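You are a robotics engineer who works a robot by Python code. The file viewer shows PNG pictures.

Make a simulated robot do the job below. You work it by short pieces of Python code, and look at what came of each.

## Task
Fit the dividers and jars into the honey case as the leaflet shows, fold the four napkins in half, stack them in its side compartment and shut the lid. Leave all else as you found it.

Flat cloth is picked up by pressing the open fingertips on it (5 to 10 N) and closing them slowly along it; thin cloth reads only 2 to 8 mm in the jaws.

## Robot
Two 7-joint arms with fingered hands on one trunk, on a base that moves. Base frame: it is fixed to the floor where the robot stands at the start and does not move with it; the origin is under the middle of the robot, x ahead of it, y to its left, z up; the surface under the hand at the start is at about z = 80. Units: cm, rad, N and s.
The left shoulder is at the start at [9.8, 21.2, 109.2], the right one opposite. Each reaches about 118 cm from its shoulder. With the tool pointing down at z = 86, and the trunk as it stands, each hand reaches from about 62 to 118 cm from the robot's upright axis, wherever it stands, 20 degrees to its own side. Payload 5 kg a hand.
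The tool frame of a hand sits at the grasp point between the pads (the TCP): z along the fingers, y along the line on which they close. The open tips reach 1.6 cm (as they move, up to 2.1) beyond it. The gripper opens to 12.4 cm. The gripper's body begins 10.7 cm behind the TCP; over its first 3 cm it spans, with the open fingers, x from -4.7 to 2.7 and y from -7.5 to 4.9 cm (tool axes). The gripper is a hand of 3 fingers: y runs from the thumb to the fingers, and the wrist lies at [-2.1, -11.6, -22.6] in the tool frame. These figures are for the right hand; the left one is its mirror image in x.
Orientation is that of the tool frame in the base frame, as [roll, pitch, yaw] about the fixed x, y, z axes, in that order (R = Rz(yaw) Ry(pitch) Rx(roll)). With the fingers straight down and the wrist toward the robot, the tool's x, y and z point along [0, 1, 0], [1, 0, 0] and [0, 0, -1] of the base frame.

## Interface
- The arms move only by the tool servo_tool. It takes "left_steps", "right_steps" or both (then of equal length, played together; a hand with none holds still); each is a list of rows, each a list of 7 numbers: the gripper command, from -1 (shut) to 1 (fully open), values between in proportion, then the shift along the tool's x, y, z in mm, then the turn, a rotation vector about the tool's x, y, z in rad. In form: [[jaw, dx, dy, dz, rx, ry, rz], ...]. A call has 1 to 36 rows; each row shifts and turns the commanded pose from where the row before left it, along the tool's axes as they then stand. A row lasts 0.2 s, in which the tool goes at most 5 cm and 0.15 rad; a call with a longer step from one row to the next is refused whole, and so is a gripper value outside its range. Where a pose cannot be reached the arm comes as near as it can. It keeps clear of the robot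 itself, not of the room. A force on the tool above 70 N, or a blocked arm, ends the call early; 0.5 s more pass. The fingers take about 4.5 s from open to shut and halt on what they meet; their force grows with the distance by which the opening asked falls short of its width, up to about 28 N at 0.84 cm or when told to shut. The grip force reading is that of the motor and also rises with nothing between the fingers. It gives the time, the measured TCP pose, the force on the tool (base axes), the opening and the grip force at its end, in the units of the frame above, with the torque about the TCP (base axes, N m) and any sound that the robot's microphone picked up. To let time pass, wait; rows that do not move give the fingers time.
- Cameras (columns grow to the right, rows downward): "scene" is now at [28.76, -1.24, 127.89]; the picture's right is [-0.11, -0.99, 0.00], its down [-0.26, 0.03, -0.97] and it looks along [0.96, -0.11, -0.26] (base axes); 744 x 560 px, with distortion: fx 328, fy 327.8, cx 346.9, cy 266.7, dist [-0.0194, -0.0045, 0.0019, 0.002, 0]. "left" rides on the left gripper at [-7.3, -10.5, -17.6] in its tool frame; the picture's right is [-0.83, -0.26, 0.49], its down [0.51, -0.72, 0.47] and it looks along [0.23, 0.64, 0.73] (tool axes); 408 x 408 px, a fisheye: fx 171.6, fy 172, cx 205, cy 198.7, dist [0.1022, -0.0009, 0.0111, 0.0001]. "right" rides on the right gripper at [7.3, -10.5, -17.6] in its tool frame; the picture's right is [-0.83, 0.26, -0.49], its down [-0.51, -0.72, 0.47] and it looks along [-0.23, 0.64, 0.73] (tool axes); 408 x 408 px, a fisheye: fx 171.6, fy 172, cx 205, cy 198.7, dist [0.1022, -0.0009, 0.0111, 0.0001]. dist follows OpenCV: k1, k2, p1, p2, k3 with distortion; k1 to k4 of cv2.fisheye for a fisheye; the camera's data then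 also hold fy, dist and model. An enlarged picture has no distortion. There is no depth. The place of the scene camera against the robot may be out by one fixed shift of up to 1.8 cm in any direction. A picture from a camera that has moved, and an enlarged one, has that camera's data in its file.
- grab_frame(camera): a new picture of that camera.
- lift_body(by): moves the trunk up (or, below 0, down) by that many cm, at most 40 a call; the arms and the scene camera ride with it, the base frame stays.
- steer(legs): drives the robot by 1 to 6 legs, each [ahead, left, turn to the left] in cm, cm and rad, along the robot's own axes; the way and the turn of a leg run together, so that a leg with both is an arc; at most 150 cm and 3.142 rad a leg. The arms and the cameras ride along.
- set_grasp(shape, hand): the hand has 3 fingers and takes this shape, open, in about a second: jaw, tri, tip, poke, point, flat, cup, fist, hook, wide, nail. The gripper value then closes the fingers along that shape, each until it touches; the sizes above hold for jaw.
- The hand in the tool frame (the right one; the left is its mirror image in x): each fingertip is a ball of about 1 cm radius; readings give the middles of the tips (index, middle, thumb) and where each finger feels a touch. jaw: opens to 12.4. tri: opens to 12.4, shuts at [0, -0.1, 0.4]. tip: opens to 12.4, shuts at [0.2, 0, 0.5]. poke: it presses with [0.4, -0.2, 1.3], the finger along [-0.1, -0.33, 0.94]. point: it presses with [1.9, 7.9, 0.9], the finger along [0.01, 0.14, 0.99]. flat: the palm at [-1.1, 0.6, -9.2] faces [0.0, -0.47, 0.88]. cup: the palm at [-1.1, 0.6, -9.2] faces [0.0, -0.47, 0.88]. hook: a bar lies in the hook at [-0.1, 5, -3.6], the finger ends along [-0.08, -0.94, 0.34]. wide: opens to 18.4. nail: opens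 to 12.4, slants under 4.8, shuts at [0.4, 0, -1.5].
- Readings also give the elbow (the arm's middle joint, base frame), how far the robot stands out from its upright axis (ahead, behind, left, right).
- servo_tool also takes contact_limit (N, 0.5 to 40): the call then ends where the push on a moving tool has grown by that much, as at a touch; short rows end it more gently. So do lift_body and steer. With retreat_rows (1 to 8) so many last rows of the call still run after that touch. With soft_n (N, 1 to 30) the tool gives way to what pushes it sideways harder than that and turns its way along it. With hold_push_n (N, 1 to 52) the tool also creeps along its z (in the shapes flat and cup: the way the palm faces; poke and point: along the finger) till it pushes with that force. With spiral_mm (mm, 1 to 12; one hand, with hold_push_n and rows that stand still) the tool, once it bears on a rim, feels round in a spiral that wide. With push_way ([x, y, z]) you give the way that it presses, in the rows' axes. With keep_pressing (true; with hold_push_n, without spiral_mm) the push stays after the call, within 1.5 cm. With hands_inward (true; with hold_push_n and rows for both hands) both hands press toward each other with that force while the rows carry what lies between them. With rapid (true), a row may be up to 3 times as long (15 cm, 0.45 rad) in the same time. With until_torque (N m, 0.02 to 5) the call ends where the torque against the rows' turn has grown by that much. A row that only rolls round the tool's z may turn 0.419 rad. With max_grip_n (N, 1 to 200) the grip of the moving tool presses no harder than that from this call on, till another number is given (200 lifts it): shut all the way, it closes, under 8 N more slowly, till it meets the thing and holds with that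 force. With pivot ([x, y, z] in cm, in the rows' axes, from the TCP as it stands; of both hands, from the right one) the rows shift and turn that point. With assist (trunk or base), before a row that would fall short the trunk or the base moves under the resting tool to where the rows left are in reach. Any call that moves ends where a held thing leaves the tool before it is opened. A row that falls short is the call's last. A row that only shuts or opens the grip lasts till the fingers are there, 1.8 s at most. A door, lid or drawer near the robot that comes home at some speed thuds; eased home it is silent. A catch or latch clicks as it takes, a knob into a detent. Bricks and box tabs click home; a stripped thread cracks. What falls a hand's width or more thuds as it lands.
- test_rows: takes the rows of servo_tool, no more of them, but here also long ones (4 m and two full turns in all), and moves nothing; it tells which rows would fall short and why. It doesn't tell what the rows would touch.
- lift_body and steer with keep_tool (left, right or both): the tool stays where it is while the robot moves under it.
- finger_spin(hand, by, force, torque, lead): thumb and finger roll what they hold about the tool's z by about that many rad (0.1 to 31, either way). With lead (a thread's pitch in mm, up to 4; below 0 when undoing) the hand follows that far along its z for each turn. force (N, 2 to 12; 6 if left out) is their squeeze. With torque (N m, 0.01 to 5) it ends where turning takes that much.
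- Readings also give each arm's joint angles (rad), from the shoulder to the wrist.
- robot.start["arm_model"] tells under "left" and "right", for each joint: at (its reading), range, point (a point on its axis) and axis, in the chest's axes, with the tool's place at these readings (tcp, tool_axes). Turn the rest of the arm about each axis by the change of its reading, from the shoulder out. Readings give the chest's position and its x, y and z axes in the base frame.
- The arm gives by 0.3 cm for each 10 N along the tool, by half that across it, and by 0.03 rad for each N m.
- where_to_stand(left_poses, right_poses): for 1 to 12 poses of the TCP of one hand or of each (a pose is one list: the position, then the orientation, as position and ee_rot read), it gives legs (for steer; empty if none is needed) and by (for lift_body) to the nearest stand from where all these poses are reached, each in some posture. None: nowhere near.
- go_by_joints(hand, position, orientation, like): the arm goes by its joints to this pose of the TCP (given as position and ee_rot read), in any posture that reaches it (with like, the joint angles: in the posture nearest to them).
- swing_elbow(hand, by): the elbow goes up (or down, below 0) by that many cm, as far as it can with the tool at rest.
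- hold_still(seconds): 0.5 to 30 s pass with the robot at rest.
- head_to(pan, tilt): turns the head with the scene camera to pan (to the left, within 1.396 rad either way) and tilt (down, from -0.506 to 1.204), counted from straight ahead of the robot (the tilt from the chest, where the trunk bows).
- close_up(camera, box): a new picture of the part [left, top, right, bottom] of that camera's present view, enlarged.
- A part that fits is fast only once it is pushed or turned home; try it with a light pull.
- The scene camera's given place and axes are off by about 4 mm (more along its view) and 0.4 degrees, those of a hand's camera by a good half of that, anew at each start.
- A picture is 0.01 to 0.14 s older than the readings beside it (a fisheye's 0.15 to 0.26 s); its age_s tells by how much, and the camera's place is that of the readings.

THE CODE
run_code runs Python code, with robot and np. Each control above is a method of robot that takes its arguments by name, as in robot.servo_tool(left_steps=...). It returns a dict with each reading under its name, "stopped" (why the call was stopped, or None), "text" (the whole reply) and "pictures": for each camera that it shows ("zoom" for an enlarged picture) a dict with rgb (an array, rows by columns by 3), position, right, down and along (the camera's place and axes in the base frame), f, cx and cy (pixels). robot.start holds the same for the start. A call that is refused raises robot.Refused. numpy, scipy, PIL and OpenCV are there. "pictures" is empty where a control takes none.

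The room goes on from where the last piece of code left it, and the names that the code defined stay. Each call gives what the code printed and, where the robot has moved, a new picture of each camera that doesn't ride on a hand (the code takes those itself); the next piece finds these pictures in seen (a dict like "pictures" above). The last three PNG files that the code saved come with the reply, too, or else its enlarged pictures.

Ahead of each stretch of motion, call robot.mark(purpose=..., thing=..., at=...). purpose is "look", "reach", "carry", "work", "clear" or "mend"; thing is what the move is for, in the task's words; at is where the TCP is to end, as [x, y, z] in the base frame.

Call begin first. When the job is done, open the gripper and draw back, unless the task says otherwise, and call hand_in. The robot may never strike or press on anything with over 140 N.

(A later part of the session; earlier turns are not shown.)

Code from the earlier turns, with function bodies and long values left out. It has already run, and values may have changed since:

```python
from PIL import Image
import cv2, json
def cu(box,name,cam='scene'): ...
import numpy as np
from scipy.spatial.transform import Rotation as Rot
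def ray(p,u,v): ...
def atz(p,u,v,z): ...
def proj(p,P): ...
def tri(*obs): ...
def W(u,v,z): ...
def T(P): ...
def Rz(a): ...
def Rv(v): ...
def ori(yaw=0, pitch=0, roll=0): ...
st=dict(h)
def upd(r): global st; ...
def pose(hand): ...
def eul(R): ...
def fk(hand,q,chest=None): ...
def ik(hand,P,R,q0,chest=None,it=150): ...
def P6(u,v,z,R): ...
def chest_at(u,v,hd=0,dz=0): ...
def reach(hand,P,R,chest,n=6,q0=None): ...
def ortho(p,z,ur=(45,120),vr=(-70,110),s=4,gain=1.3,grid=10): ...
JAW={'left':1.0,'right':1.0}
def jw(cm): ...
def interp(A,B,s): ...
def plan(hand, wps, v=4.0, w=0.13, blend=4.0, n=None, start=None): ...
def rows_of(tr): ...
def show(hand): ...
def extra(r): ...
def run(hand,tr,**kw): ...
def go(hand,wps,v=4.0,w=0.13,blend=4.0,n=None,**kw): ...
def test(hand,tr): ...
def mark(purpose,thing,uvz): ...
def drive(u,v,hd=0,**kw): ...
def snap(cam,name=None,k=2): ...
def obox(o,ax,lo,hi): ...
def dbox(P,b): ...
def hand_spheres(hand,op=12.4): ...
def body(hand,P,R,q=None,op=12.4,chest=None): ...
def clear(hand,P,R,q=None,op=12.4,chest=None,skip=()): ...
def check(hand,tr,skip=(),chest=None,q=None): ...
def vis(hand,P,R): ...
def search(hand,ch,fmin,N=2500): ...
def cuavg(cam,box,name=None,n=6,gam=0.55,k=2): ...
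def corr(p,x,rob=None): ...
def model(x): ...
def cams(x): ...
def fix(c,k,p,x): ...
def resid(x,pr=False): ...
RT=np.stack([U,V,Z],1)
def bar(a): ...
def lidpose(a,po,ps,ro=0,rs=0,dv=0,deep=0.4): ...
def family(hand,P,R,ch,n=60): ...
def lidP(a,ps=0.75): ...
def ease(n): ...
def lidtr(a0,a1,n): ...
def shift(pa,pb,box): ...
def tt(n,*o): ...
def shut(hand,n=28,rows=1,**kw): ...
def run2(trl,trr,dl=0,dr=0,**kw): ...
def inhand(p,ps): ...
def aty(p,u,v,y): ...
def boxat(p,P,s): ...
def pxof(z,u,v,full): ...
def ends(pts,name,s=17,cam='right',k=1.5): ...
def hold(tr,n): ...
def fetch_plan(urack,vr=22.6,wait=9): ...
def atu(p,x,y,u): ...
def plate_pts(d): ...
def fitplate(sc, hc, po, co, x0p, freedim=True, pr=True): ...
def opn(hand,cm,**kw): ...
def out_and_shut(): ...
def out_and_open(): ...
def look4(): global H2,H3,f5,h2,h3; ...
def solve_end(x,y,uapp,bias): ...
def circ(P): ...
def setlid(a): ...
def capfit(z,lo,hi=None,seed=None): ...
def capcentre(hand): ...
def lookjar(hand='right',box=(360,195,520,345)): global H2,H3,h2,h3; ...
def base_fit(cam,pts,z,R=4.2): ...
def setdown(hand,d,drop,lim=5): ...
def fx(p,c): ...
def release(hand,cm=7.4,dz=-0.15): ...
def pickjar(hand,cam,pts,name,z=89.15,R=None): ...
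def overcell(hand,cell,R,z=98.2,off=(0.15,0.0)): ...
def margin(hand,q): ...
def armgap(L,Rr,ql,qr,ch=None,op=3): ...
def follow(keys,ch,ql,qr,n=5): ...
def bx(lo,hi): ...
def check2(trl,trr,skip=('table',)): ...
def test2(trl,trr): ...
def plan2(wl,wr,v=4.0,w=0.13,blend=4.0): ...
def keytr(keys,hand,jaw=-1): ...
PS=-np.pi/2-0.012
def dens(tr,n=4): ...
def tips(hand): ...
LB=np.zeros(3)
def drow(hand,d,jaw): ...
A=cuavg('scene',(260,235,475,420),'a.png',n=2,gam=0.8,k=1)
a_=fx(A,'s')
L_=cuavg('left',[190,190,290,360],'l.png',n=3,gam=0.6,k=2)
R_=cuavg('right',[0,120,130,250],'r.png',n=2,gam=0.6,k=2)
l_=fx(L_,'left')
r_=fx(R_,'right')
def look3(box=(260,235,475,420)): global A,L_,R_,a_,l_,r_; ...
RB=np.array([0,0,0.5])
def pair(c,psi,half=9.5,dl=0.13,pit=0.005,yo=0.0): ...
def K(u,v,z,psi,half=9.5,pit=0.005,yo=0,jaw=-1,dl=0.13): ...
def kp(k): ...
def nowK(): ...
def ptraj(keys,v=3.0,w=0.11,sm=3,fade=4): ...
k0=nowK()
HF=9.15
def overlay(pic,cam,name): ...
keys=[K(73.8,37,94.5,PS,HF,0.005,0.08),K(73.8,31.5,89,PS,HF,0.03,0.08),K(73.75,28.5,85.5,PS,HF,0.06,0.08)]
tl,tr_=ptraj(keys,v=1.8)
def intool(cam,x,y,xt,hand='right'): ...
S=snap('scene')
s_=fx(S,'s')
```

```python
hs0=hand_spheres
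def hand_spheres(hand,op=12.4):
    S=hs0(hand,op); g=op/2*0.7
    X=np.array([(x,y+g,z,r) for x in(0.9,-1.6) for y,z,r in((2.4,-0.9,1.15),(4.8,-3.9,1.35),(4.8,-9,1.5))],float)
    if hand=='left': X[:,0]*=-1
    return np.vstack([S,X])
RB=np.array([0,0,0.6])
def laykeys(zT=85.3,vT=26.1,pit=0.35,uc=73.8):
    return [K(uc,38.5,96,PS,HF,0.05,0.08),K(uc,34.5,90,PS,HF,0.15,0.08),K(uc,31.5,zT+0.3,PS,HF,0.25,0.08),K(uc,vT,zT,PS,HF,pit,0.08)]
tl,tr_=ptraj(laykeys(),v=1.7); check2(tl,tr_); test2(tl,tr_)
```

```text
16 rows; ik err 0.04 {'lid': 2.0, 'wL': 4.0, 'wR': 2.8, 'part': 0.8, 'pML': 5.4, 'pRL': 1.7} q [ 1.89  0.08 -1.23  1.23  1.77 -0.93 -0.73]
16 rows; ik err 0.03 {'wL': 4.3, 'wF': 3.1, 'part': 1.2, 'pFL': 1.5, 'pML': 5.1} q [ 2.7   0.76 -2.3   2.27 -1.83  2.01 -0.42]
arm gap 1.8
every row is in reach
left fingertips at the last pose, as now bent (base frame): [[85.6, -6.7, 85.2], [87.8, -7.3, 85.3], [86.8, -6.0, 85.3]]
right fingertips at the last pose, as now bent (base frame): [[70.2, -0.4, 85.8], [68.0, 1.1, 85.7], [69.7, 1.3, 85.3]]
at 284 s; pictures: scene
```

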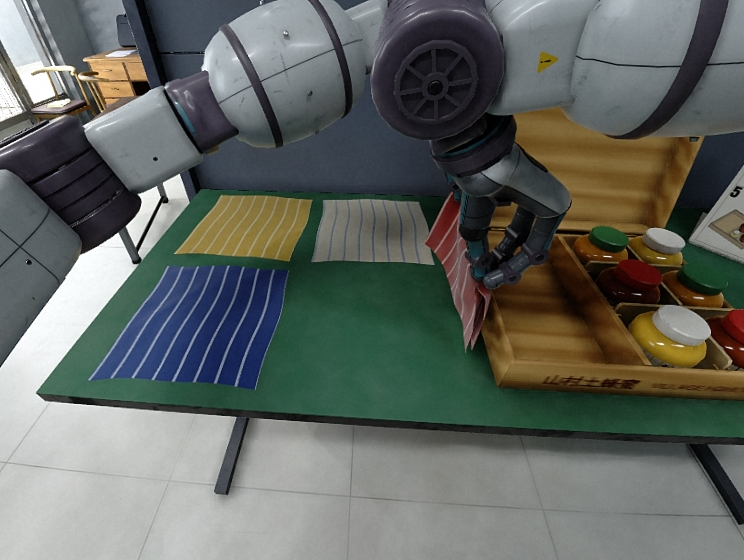

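```python
tl,tr_=ptraj(laykeys(vT=26.3),v=1.7)
mark('carry','red napkin',(73.8,26.3,85.3))
run2(tl,tr_)
look3((440,215,680,400))
```

```text
> left joints allow a turn about the tool's z of: [1.222, -1.047]
  > right joints allow a turn about the tool's z of: [3.84, -2.094]
left t 288.0 uvz [82.93 26.2  85.33] y [-0.06 -0.94  0.35] z [-0.01 -0.35 -0.94] F [-0.04  0.09  0.  ] Tq [0.   0.   0.02] open 0.0 grip 27.8 elbow [61.38 80.93 95.8 ] q [ 1.89  0.08 -1.22  1.23  1.77 -0.93 -0.74] stop None
right t 288.0 uvz [64.57 26.37 86.01] y [ 0.2  -0.92  0.33] z [-0.01 -0.34 -0.94] F [-0.02 -0.22  0.  ] Tq [0.02 0.02 0.01] open 0.0 grip 28.1 elbow [ 49.1    7.13 124.63] q [ 2.7   0.76 -2.3   2.27 -1.82  2.01 -0.41] stop None
at 289 s; pictures: scene, a.png, l.png, r.png
```

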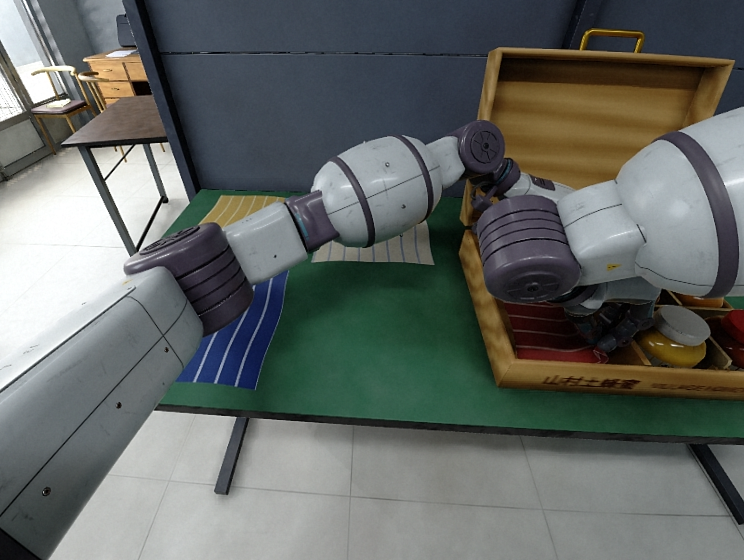

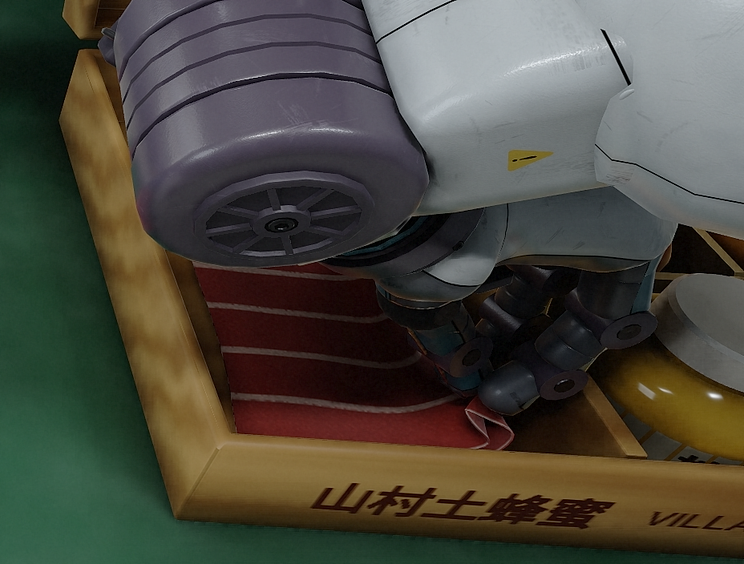

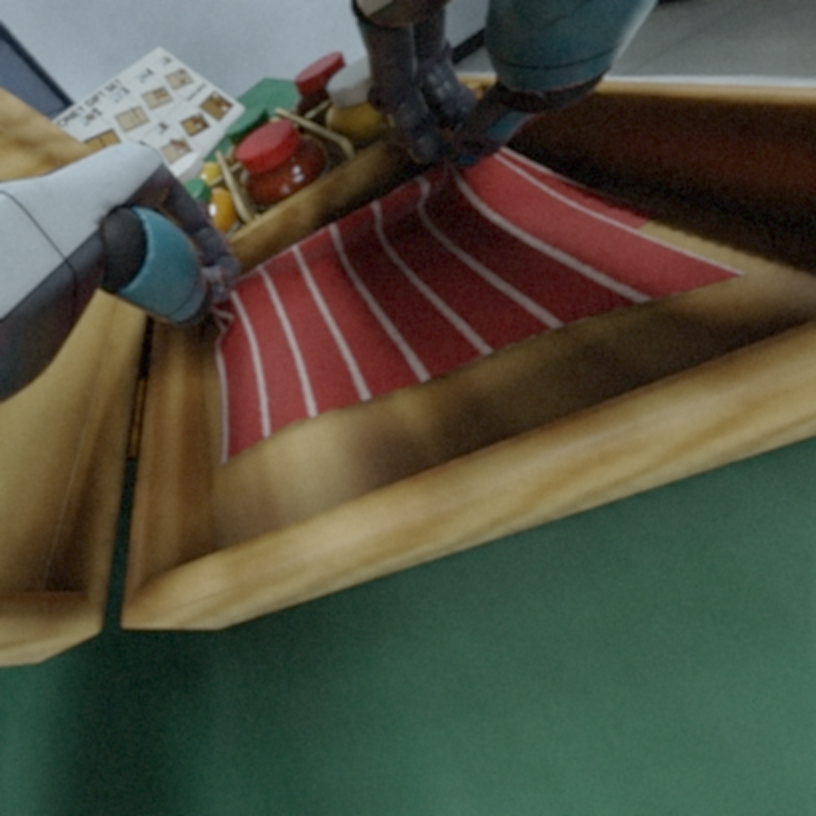

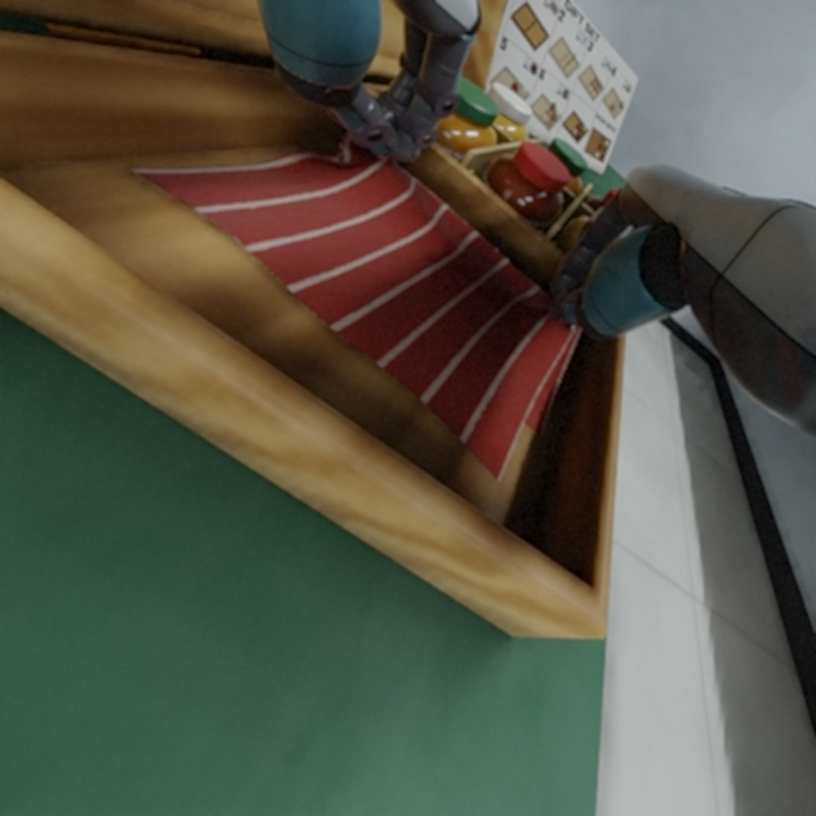

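```python
tt('top near',(l_,745,274),(r_,499,479)); tt('bottom near',(l_,652,217),(r_,538,431)); tt('top far',(l_,222,462),(r_,131,170))
for n,c,x,y in(('top near',l_,745,274),('top near',r_,499,479),('bot near',l_,652,217),('bot near',r_,538,431),('top far',l_,222,462),('top far',r_,131,170),('mid',l_,427,381),('mid',r_,333,331)): print(n,T(atz(c,x,y,80.8)))
tt('fold near',(a_,466,408),(r_,577,327))
L_=cuavg('left',[200,200,290,290],'l.png',n=3,gam=0.6,k=1); R_=cuavg('right',[130,230,210,310],'r.png',n=2,gam=0.55,k=1)
```

```text
top near [62.3  36.6  80.29] [0.55, 0.55]
bottom near [60.86 33.1  80.09] [0.51, 0.51]
top far [88.03 34.45 79.77] [0.49, 0.49]
top near [62.95 37.32 80.8 ]
top near [62.3  36.21 80.8 ]
bot near [61.77 34.01 80.8 ]
bot near [60.98 32.93 80.8 ]
top far [87.37 35.41 80.8 ]
top far [87.04 34.42 80.8 ]
mid [74.9 36.1 80.8]
mid [74.31 35.05 80.8 ]
fold near [62.34 26.93 84.6 ] [0.01, 0.01]
at 294 s; pictures: l.png, r.png
```

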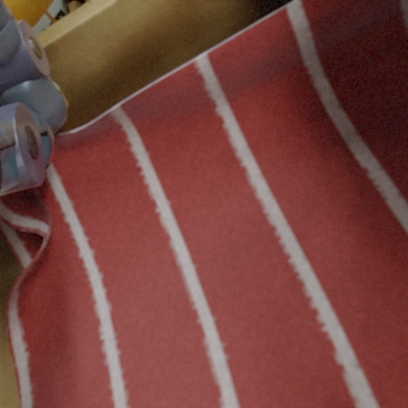

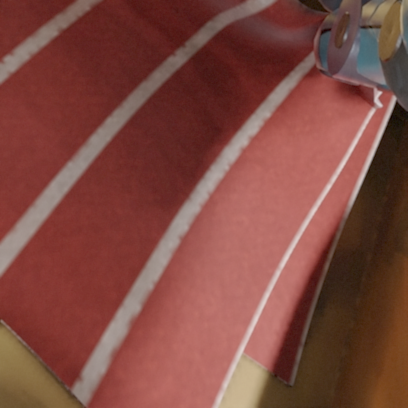

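```python
up=[K(73.8,28,90,PS,HF,0.2,0.08),K(73.8,25.2,96,PS,HF,0.1,0.08)]
tl,tr_=ptraj(up,v=2.0); check2(tl,tr_); test2(tl,tr_)
for pit in(0.3,0.4,0.5):
    ks=up+[K(73.8,26.3,93.7,PS,HF,0.12,0.08),K(73.8,30.3,91,PS,HF,0.2,0.08),K(73.8,34,88,PS,HF,pit*0.8,0.08),K(73.8,35.9,86.3,PS,HF,pit,0.08)]
    a,b=ptraj(ks,v=2.0,sm=0); check2(a,b); test2(a,b)
```

```text
8 rows; ik err 0.02 {'lid': 2.1, 'wL': 6.0, 'wR': 2.8, 'part': 1.0, 'pML': 5.5, 'pRL': 1.9} q [ 2.14 -0.03 -1.27  1.1   1.76 -1.16 -0.57]
8 rows; ik err 0.02 {'wF': 3.0, 'part': 1.4, 'pFL': 1.7, 'pML': 5.3} q [ 2.91  0.97 -2.17  2.27 -1.69  1.96 -0.66]
arm gap 2.1
every row is in reach
left fingertips at the last pose, as now bent (base frame): [[85.3, -7.5, 95.6], [87.5, -8.2, 95.7], [86.5, -6.9, 96.0]]
right fingertips at the last pose, as now bent (base frame): [[70.0, -1.1, 96.1], [67.8, 0.3, 96.2], [69.5, 0.7, 96.0]]
15 rows; ik err 0.03 {'lid': 2.1, 'wL': 0.9, 'wR': 2.8, 'part': 1.0, 'pML': 5.5, 'pRL': 1.9} q [ 1.9   0.25 -1.21  1.38  1.79 -1.   -0.71]
15 rows; ik err 0.02 {'wL': 1.4, 'wF': 3.0, 'part': 1.4, 'pFL': 1.7, 'pML': 5.3} q [ 2.66  0.57 -2.19  2.22 -1.64  1.99 -0.28]
arm gap 2.1
every row is in reach
left fingertips at the last pose, as now bent (base frame): [[89.1, 2.5, 86.1], [91.3, 1.8, 86.2], [90.3, 3.1, 86.3]]
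right fingertips at the last pose, as now bent (base frame): [[73.9, 8.7, 86.6], [71.7, 10.1, 86.5], [73.4, 10.5, 86.2]]
15 rows; ik err 0.03 {'lid': 2.1, 'wL': 0.6, 'wR': 2.8, 'part': 1.0, 'pML': 5.5, 'pRL': 1.9} q [ 1.84  0.27 -1.16  1.4   1.83 -0.95 -0.78]
15 rows; ik err 0.02 {'wL': 1.2, 'wF': 3.0, 'part': 1.4, 'pFL': 1.7, 'pML': 5.3} q [ 2.69  0.49 -2.25  2.2  -1.61  2.01 -0.26]
arm gap 2.0
every row is in reach
left fingertips at the last pose, as now bent (base frame): [[89.1, 2.4, 86.2], [91.3, 1.8, 86.3], [90.3, 3.1, 86.3]]
right fingertips at the last pose, as now bent (base frame): [[73.9, 8.7, 86.6], [71.7, 10.1, 86.5], [73.4, 10.4, 86.1]]
15 rows; ik err 0.03 {'lid': 2.1, 'wL': 0.3, 'wR': 2.8, 'part': 1.0, 'pML': 5.5, 'pRL': 1.9} q [ 1.78  0.28 -1.11  1.41  1.87 -0.92 -0.85]
15 rows; ik err 0.04 {'wL': 0.9, 'wF': 3.0, 'part': 1.4, 'pFL': 1.7, 'pML': 5.3} q [ 2.71  0.39 -2.33  2.18 -1.57  2.01 -0.23]
arm gap 2.0
every row is in reach
left fingertips at the last pose, as now bent (base frame): [[89.1, 2.4, 86.3], [91.3, 1.8, 86.4], [90.3, 3.1, 86.3]]
right fingertips at the last pose, as now bent (base frame): [[73.9, 8.7, 86.7], [71.7, 10.1, 86.6], [73.4, 10.4, 86.1]]
at 298 s; pictures: scene
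```

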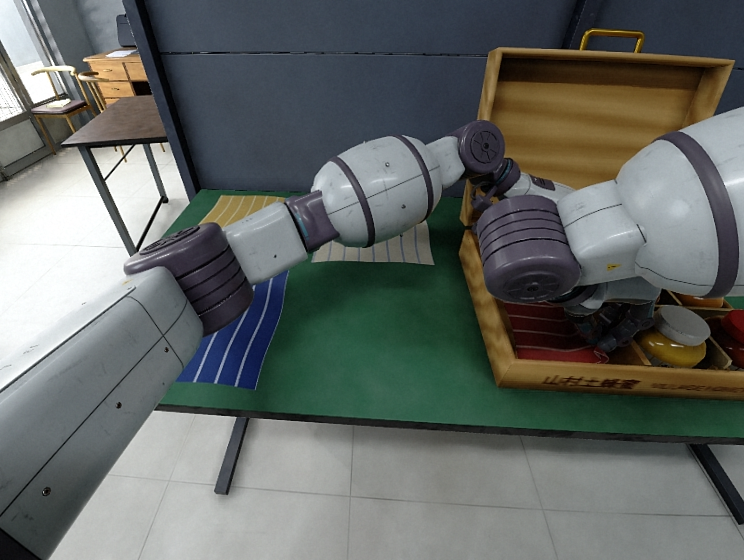

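```python
up=[K(73.8,26.6,90,PS,HF,0.2,0.08),K(73.8,25.0,95.8,PS,HF,0.08,0.08)]
tl,tr_=ptraj(up,v=2.0); check2(tl,tr_)
mark('mend','red napkin',(73.8,35.6,86.5))
run2(tl,tr_)
look3((440,215,680,400))
```

```text
7 rows; ik err 0.03 {'lid': 2.1, 'wL': 6.0, 'wR': 2.8, 'part': 1.0, 'pML': 5.5, 'pRL': 1.9} q [ 2.15 -0.04 -1.28  1.09  1.76 -1.18 -0.57]
7 rows; ik err 0.02 {'wF': 3.0, 'part': 1.4, 'pFL': 1.7, 'pML': 5.3} q [ 2.91  0.98 -2.17  2.27 -1.69  1.95 -0.67]
arm gap 2.1
  > left joints allow a turn about the tool's z of: [0.698, -0.873]
  > right joints allow a turn about the tool's z of: [4.014, -1.92]
left t 299.9 uvz [82.96 24.86 95.8 ] y [-0.06 -1.    0.08] z [-0.   -0.08 -1.  ] F [ 0.33 -0.3   0.  ] Tq [ 0.05  0.09 -0.02] open 0.0 grip 28.0 elbow [ 63.1   75.15 109.39] q [ 2.19 -0.04 -1.35  1.09  1.83 -1.14 -0.57] stop None
right t 299.9 uvz [64.63 25.12 96.28] y [ 0.2  -0.98  0.08] z [-0.   -0.08 -1.  ] F [-0.35  0.08 -0.2 ] Tq [-0.02 -0.05  0.03] open 0.0 grip 28.2 elbow [ 39.67  -0.57 124.99] q [ 2.85  1.   -2.1   2.27 -1.7   1.99 -0.67] stop None
at 301 s; pictures: scene, a.png, l.png, r.png
```

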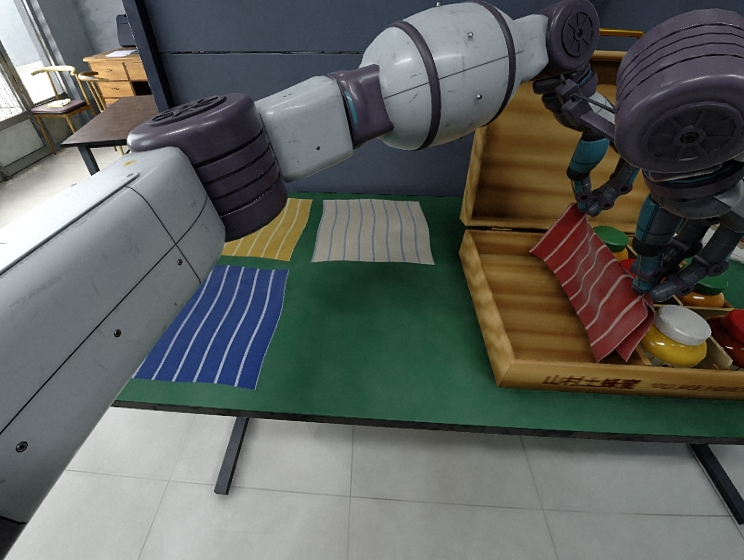

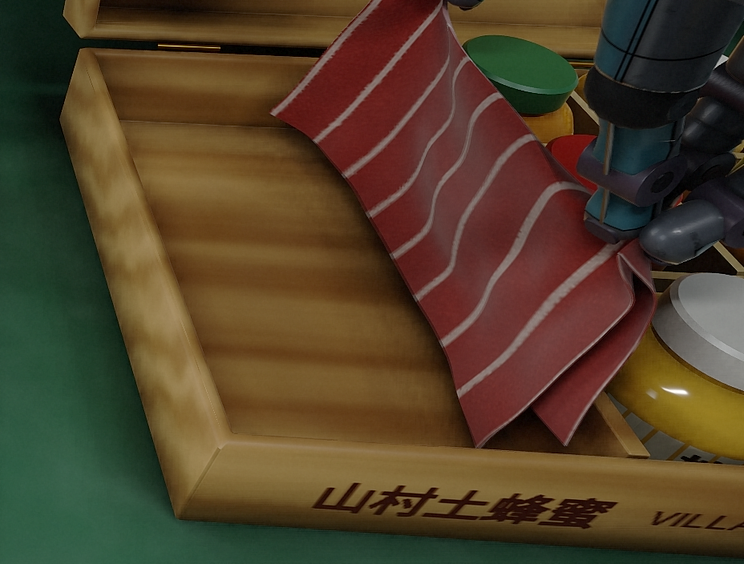

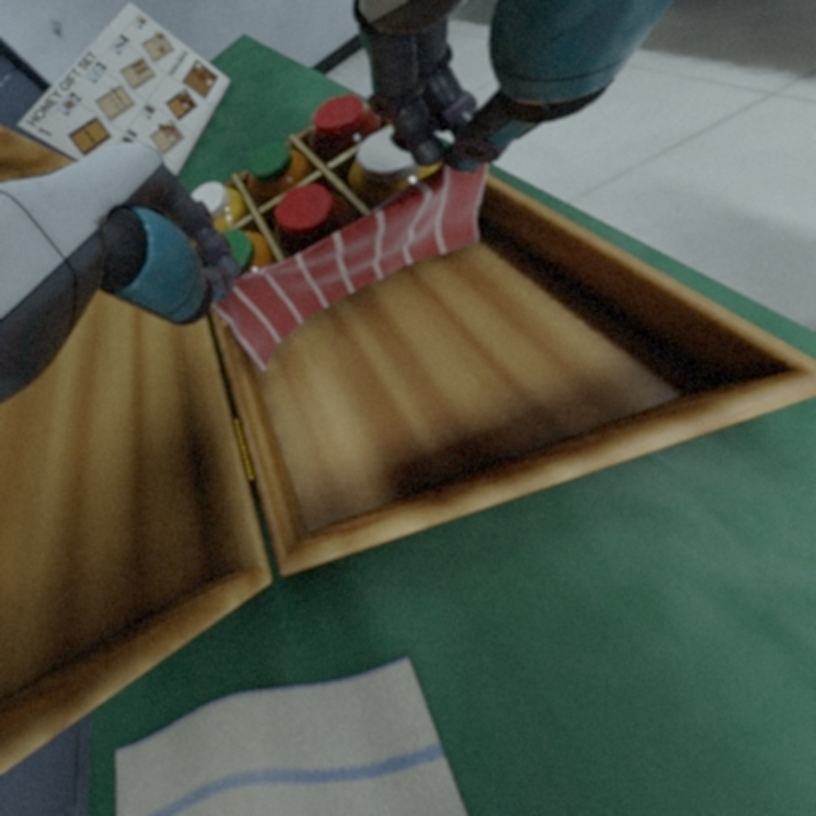

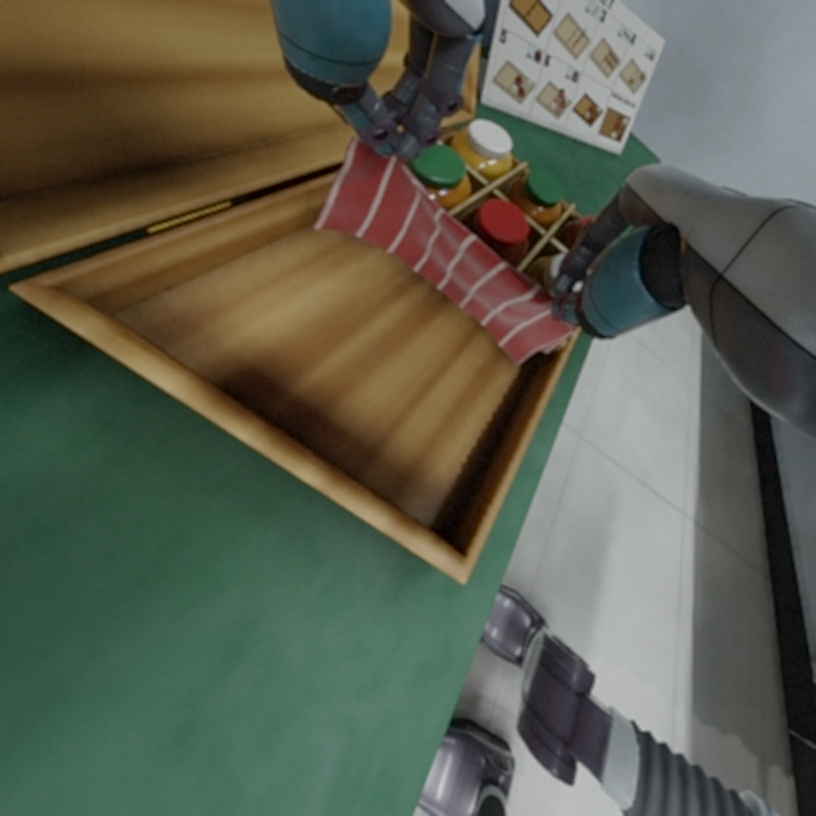

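```python
tt('near A',(a_,477,449),(r_,519,364),(l_,478,241)); tt('near B',(a_,565,447),(r_,549,352)); tt('far',(a_,271,113),(l_,265,371),(r_,315,229)); tt('mid A',(a_,392,258),(l_,381,278),(r_,436,289))
tt('fold near end',(a_,619,254),(r_,577,327))
A=cuavg('scene',(500,180,700,380),'a.png',n=2,gam=0.7,k=1); a_=fx(A,'s')
L_=cuavg('left',[235,230,305,300],'l.png',n=3,gam=0.6,k=1); R_=cuavg('right',[80,125,160,205],'r.png',n=2,gam=0.6,k=1)
```

```text
near A [61.97 25.95 81.87] [0.5, 0.32, 0.82]
near B [60.25 23.86 84.88] [0.0, 0.0]
far [85.93 27.96 83.61] [0.49, 0.74, 0.26]
mid A [72.61 26.14 84.66] [0.52, 0.85, 1.24]
fold near end [62.42 26.05 95.06] [0.08, 0.08]
at 306 s; pictures: a.png, l.png, r.png
```

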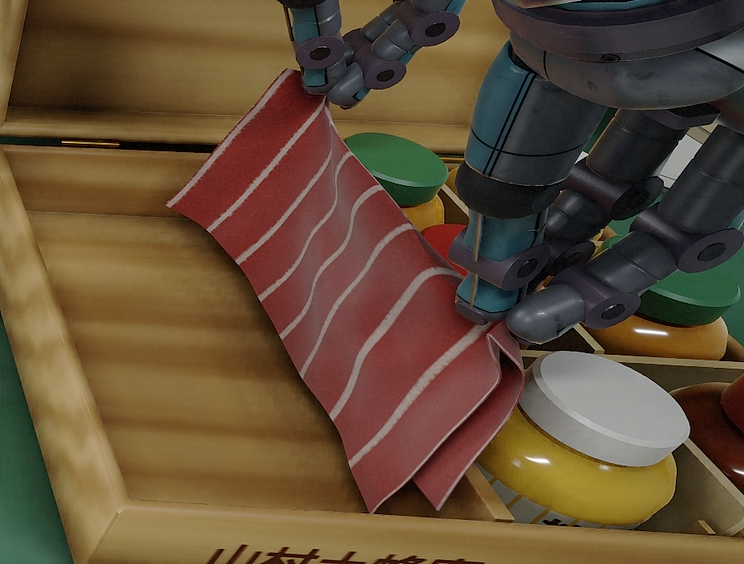

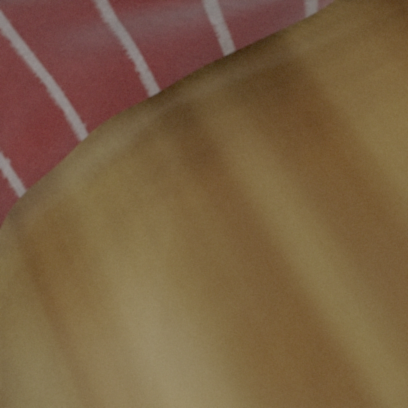

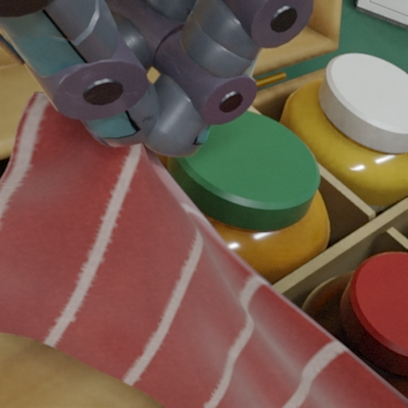

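```python
ks=[K(73.8,26.5,95.3,PS,HF,0.33,0.1),K(73.8,28.3,93.0,PS,HF,0.45,0.12)]
tl,tr_=ptraj(ks,v=1.6,w=0.08); check2(tl,tr_); test2(tl,tr_)
ks2=ks+[K(73.8,32,90.3,PS,HF,0.45,0.12),K(73.8,35.6,86.8,PS,HF,0.42,0.1)]
a,b=ptraj(ks2,v=1.6,sm=0); check2(a,b); test2(a,b)
```

```text
7 rows; ik err 0.02 {'lid': 4.5} q [ 1.96  0.16 -1.22  1.33  1.87 -0.87 -0.68]
7 rows; ik err 0.03 {} q [ 2.9   0.62 -2.37  2.27 -1.68  2.01 -0.47]
arm gap 2.0
every row is in reach
left fingertips at the last pose, as now bent (base frame): [[86.4, -4.7, 92.9], [88.7, -5.2, 92.9], [87.6, -4.0, 92.9]]
right fingertips at the last pose, as now bent (base frame): [[71.2, 1.7, 93.5], [68.9, 3.0, 93.4], [70.6, 3.4, 93.0]]
12 rows; ik err 0.03 {'lid': 3.8, 'wL': 1.1, 'wR': 2.9} q [ 1.88  0.29 -1.22  1.41  1.88 -0.89 -0.77]
12 rows; ik err 0.04 {'wL': 1.7, 'wF': 3.3} q [ 2.73  0.46 -2.3   2.21 -1.59  1.97 -0.28]
arm gap 2.0
every row is in reach
left fingertips at the last pose, as now bent (base frame): [[89.0, 2.1, 86.6], [91.3, 1.5, 86.7], [90.2, 2.8, 86.7]]
right fingertips at the last pose, as now bent (base frame): [[73.8, 8.4, 87.3], [71.6, 9.8, 87.2], [73.3, 10.2, 86.8]]
at 310 s; pictures: scene
```

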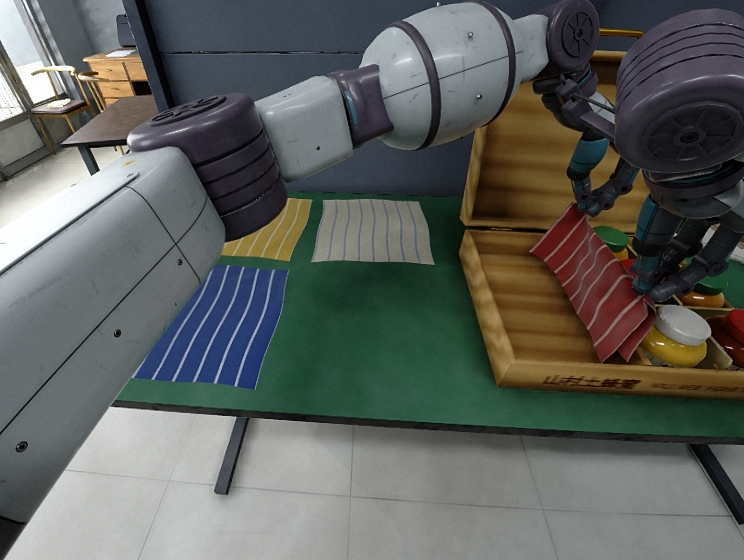

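```python
run2(tl,tr_)
look3((440,200,700,400))
```

```text
> left joints allow a turn about the tool's z of: [2.269, -1.396]
  > right joints allow a turn about the tool's z of: [3.84, -2.094]
left t 315.7 uvz [83.   28.18 93.  ] y [-0.02 -0.9   0.44] z [-0.01 -0.44 -0.9 ] F [ 0.35 -0.08  0.  ] Tq [ 0.01  0.05 -0.01] open 0.0 grip 28.3 elbow [62.   84.8  98.89] q [ 1.95  0.16 -1.21  1.32  1.87 -0.87 -0.68] stop None
right t 315.7 uvz [64.63 28.43 93.66] y [ 0.23 -0.87  0.43] z [-0.   -0.44 -0.9 ] F [ 0.06  0.13 -0.2 ] Tq [-0.04  0.02  0.  ] open 0.0 grip 27.2 elbow [ 48.63  12.44 133.09] q [ 2.89  0.61 -2.36  2.27 -1.68  2.01 -0.46] stop None
at 317 s; pictures: scene, a.png, l.png, r.png
```

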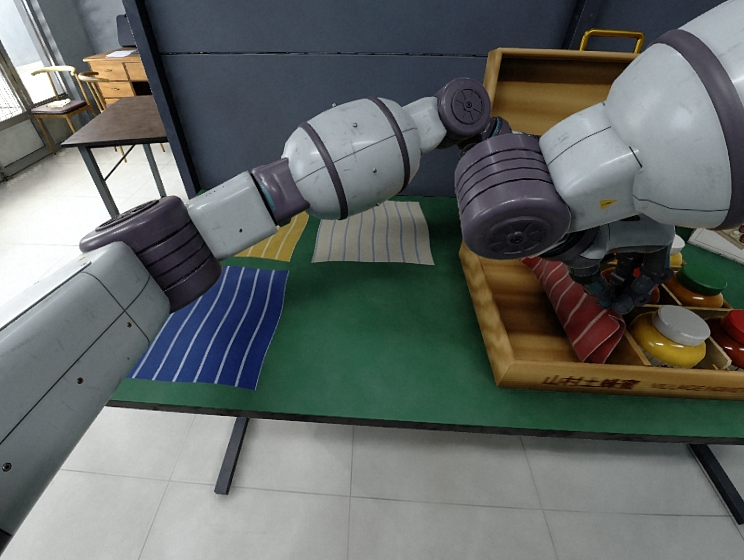

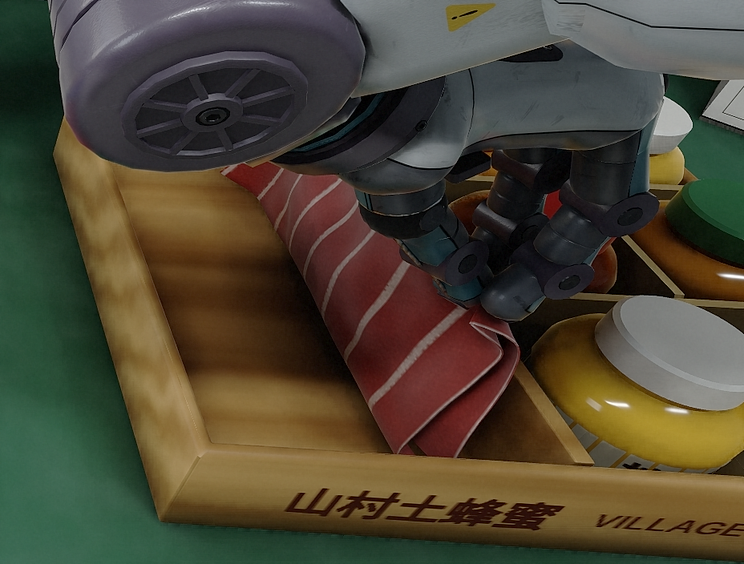

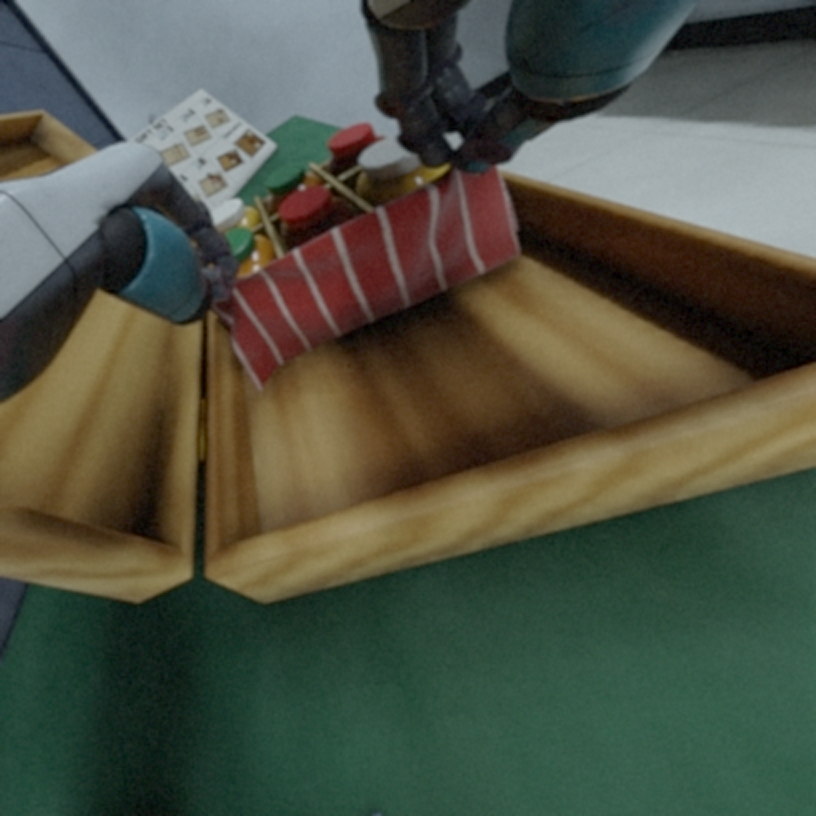

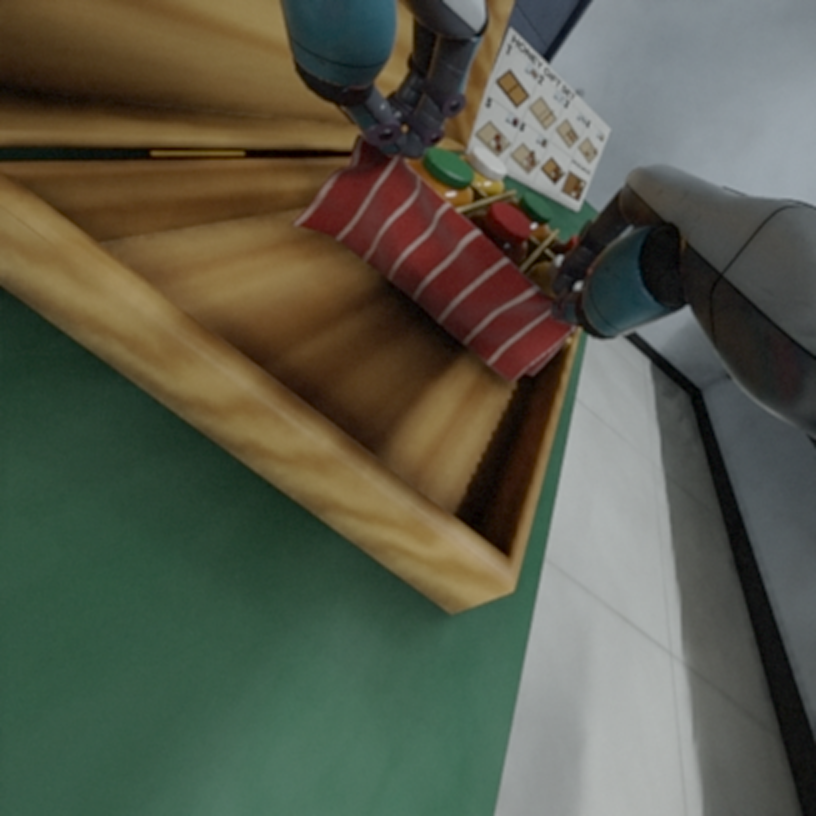

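```python
tt('near A',(r_,511,381),(l_,520,254)); tt('far',(l_,260,390),(r_,295,224),(a_,221,172)); tt('stripe4',(l_,371,321),(r_,414,298),(a_,304,279)); tt('stripe7',(l_,483,272),(r_,490,364),(a_,369,406))
for n,c,x,y in(('near',r_,511,381),('near',l_,520,254),('far',l_,260,390),('far',r_,295,224)): print(n,T(atz(c,x,y,80.8)))
```

```text
near A [62.46 28.38 82.07] [0.5, 0.5]
far [86.82 28.18 80.29] [0.7, 0.37, 0.39]
stripe4 [74.5  27.61 81.79] [0.75, 0.35, 0.42]
stripe7 [64.98 27.8  81.65] [0.76, 0.34, 0.44]
near [61.87 26.68 80.8 ]
near [62.01 28.03 80.8 ]
far [86.62 29.35 80.8 ]
far [86.3  28.21 80.8 ]
at 317 s; pictures: none, as the robot has not moved
```

```python
def laykeys(zT=85.3,vT=28.4,pit=-0.15,uc=73.8):
    return [K(uc,38.5,96,PS,HF,0.0,0.08),K(uc,35,90.5,PS,HF,pit*0.4,0.08),K(uc,32.5,zT+0.6,PS,HF,pit*0.8,0.08),K(uc,vT,zT,PS,HF,pit,0.08)]
k1=[K(73.8,30.5,99.5,PS,HF,0.25,0.1),K(73.8,38,101.3,PS,HF,0.1,0.08),K(73.8,43.5,100.5,PS,HF,0.02,0.08),K(73.8,43.5,96.5,PS,HF,0.0,0.08)]
tl,tr_=ptraj(k1,v=2.2); check2(tl,tr_); test2(tl,tr_)
for pit in(-0.1,-0.2):
    a,b=ptraj(k1+laykeys(pit=pit),v=2.4); check2(a,b); test2(a,b)
```

```text
12 rows; ik err 0.04 {'lid': 4.7} q [ 2.18  0.3  -1.33  1.38  1.86 -1.25 -0.58]
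12 rows; ik err 0.03 {} q [ 2.87  0.59 -2.06  2.18 -1.38  1.82 -0.37]
arm gap 2.1
every row is in reach
left fingertips at the last pose, as now bent (base frame): [[92.0, 9.6, 96.0], [94.2, 8.9, 96.2], [93.1, 10.2, 96.5]]
right fingertips at the last pose, as now bent (base frame): [[76.7, 15.9, 96.7], [74.5, 17.3, 96.8], [76.2, 17.7, 96.8]]
20 rows; ik err 0.04 {'lid': 2.8, 'wL': 3.9, 'wR': 2.8, 'part': 1.4, 'pML': 4.9, 'pRL': 1.1} q [ 2.13 -0.03 -1.46  1.09  1.75 -1.17 -0.57]
20 rows; ik err 0.03 {'wL': 4.1, 'wF': 3.1, 'part': 2.0, 'pFL': 1.3, 'pML': 4.5} q [ 2.8   0.97 -2.27  2.29 -1.74  1.68 -0.54]
arm gap 2.1
every row is in reach
left fingertips at the last pose, as now bent (base frame): [[86.5, -4.3, 84.7], [88.7, -5.1, 84.9], [87.6, -3.8, 85.3]]
right fingertips at the last pose, as now bent (base frame): [[71.3, 1.9, 85.3], [69.1, 3.3, 85.4], [70.8, 3.7, 85.6]]
20 rows; ik err 0.04 {'lid': 3.0, 'wL': 3.9, 'wR': 2.8, 'part': 0.8, 'pML': 4.6, 'pRL': 0.5} q [ 2.16 -0.08 -1.49  1.03  1.74 -1.24 -0.56]
20 rows; ik err 0.03 {'wL': 4.1, 'wF': 3.1, 'part': 1.4, 'pFL': 0.7, 'pML': 4.1} q [ 2.8   1.04 -2.25  2.29 -1.73  1.63 -0.59]
arm gap 2.1
every row is in reach
left fingertips at the last pose, as now bent (base frame): [[86.5, -4.3, 84.6], [88.7, -5.0, 84.8], [87.6, -3.8, 85.3]]
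right fingertips at the last pose, as now bent (base frame): [[71.3, 2.0, 85.2], [69.1, 3.4, 85.4], [70.8, 3.7, 85.6]]
at 317 s; pictures: scene
```

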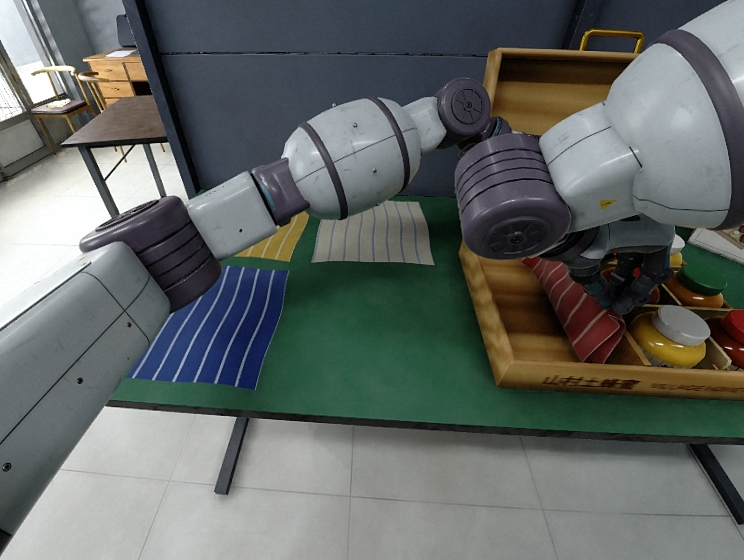

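```python
mark('mend','red napkin',(73.5,28.5,85.5))
run2(tl,tr_)
A=cuavg('scene',(380,190,620,400),'c.png',n=1,gam=0.8,k=1)
tl,tr_=ptraj(laykeys(zT=85.5,vT=28.5,pit=-0.15,uc=73.5),v=1.7); check2(tl,tr_)
run2(tl,tr_)
look3((440,200,700,400))
```

```text
> left joints allow a turn about the tool's z of: [1.745, -0.698]
  > right joints allow a turn about the tool's z of: [3.665, -2.269]
left t 319.7 uvz [82.96 43.42 96.53] y [-0.06 -1.   -0.  ] z [-0.  0. -1.] F [ 0.11 -0.28 -0.2 ] Tq [ 0.03  0.06 -0.01] open 0.0 grip 28.5 elbow [ 62.1   90.86 109.21] q [ 2.18  0.29 -1.33  1.38  1.85 -1.25 -0.57] stop None
right t 319.7 uvz [64.69 43.62 97.14] y [ 0.2  -0.98 -0.  ] z [-0.  0. -1.] F [-0.17  0.15  0.  ] Tq [0.   0.   0.02] open 0.0 grip 27.9 elbow [ 49.27  13.75 133.4 ] q [ 2.86  0.6  -2.05  2.18 -1.38  1.82 -0.38] stop None
14 rows; ik err 0.04 {'lid': 3.3, 'wL': 4.0, 'wR': 3.1, 'part': 1.3, 'pML': 4.6, 'pRL': 0.9} q [ 2.14 -0.05 -1.47  1.08  1.73 -1.21 -0.55]
14 rows; ik err 0.03 {'wL': 4.1, 'wF': 2.8, 'part': 1.9, 'pFL': 1.2, 'pML': 4.6} q [ 2.8   1.02 -2.25  2.3  -1.73  1.66 -0.56]
arm gap 2.1
  > left joints allow a turn about the tool's z of: [0.698, -0.873]
  > right joints allow a turn about the tool's z of: [4.014, -1.92]
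left t 323.3 uvz [82.62 28.41 85.48] y [-0.06 -0.99 -0.15] z [ 0.    0.15 -0.99] F [ 0.33 -0.3   0.  ] Tq [ 0.06  0.08 -0.02] open 0.0 grip 27.9 elbow [ 62.93  74.45 107.11] q [ 2.15 -0.05 -1.48  1.08  1.74 -1.2  -0.56] stop None
right t 323.3 uvz [64.28 28.59 86.17] y [ 0.19 -0.97 -0.15] z [-0.    0.15 -0.99] F [-0.09 -0.04  0.3 ] Tq [0.03 0.02 0.  ] open 0.1 grip 3.0 elbow [ 39.9   -2.27 119.6 ] q [ 2.68  1.06 -2.1   2.29 -1.76  1.75 -0.58] stop None
at 324 s; pictures: scene, a.png, l.png, r.png
```

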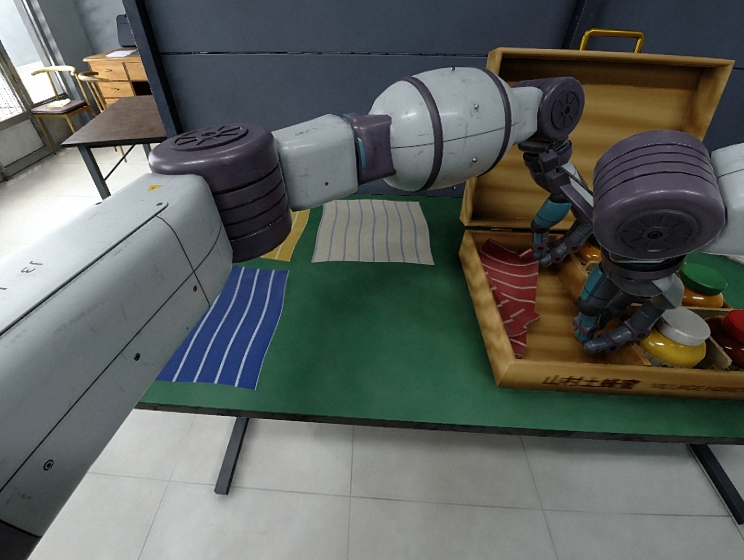

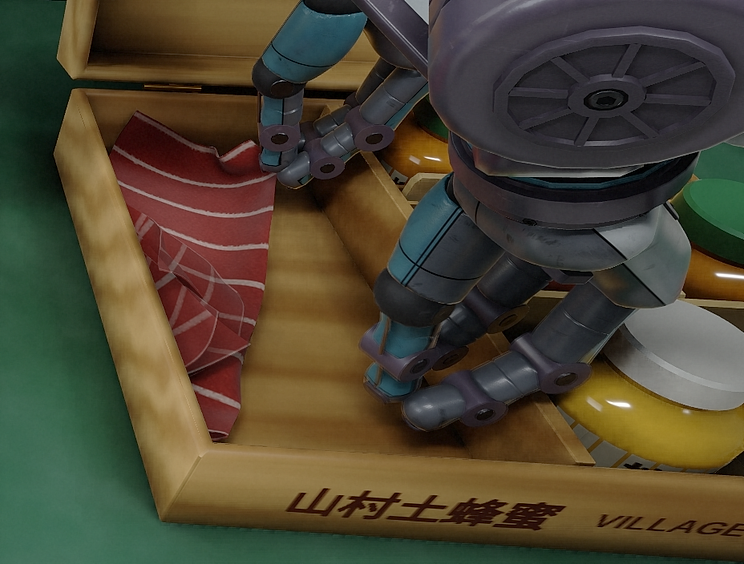

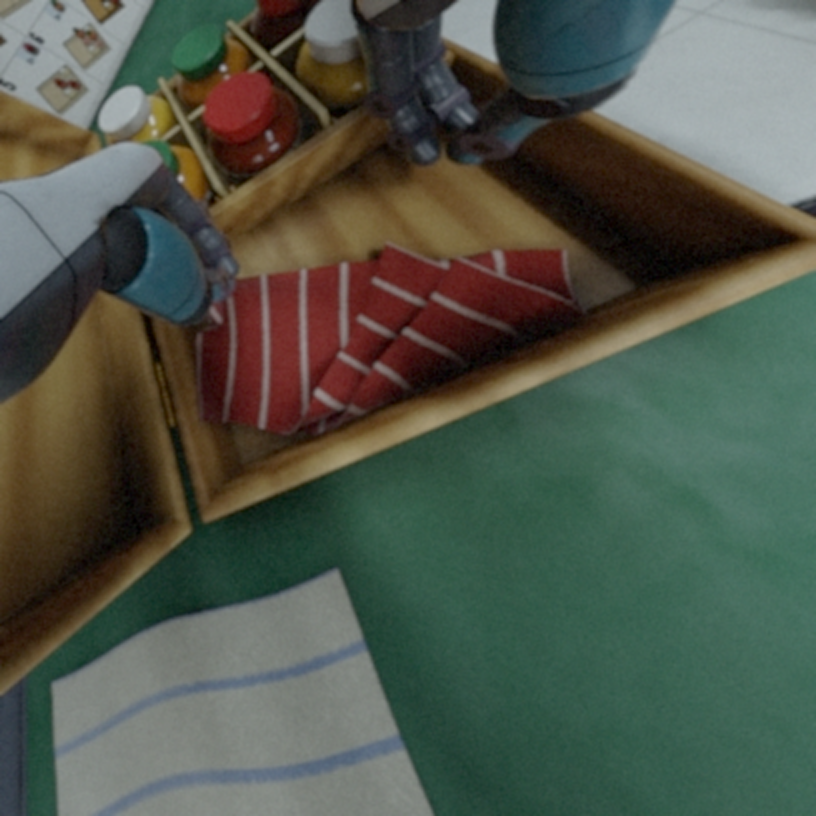

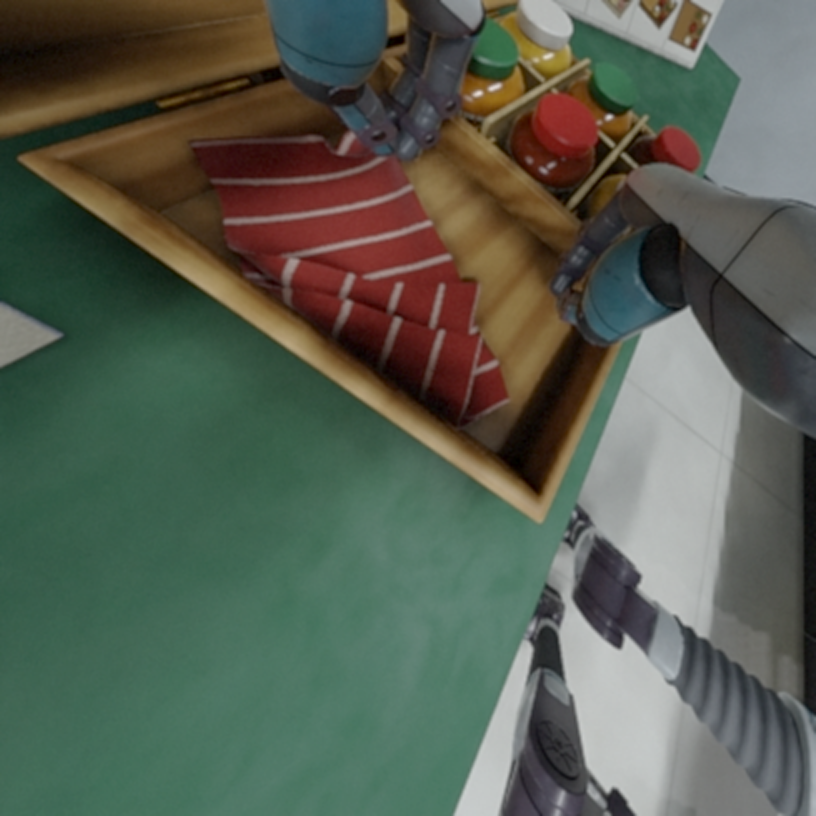

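```python
print(st['right_fingertips'],st['left_fingertips'],st['right_finger_force'],st['left_finger_force'])
Image.open('c.png').save('c.png')
L_=cuavg('left',[215,185,365,305],'l.png',n=4,gam=0.55,k=2); R_=cuavg('right',[60,115,200,280],'r.png',n=2,gam=0.55,k=2); l_=fx(L_,'left'); r_=fx(R_,'right')
```

```text
[[0.98, 1.03, 0.51], [-1.66, 0.35, 0.36], [-0.1, -0.34, 0.06]] [[-0.83, 0.91, 0.48], [1.48, 0.65, 0.3], [0.06, -0.08, -0.05]] 3.0 27.9
at 324 s; pictures: c.png, l.png, r.png
```

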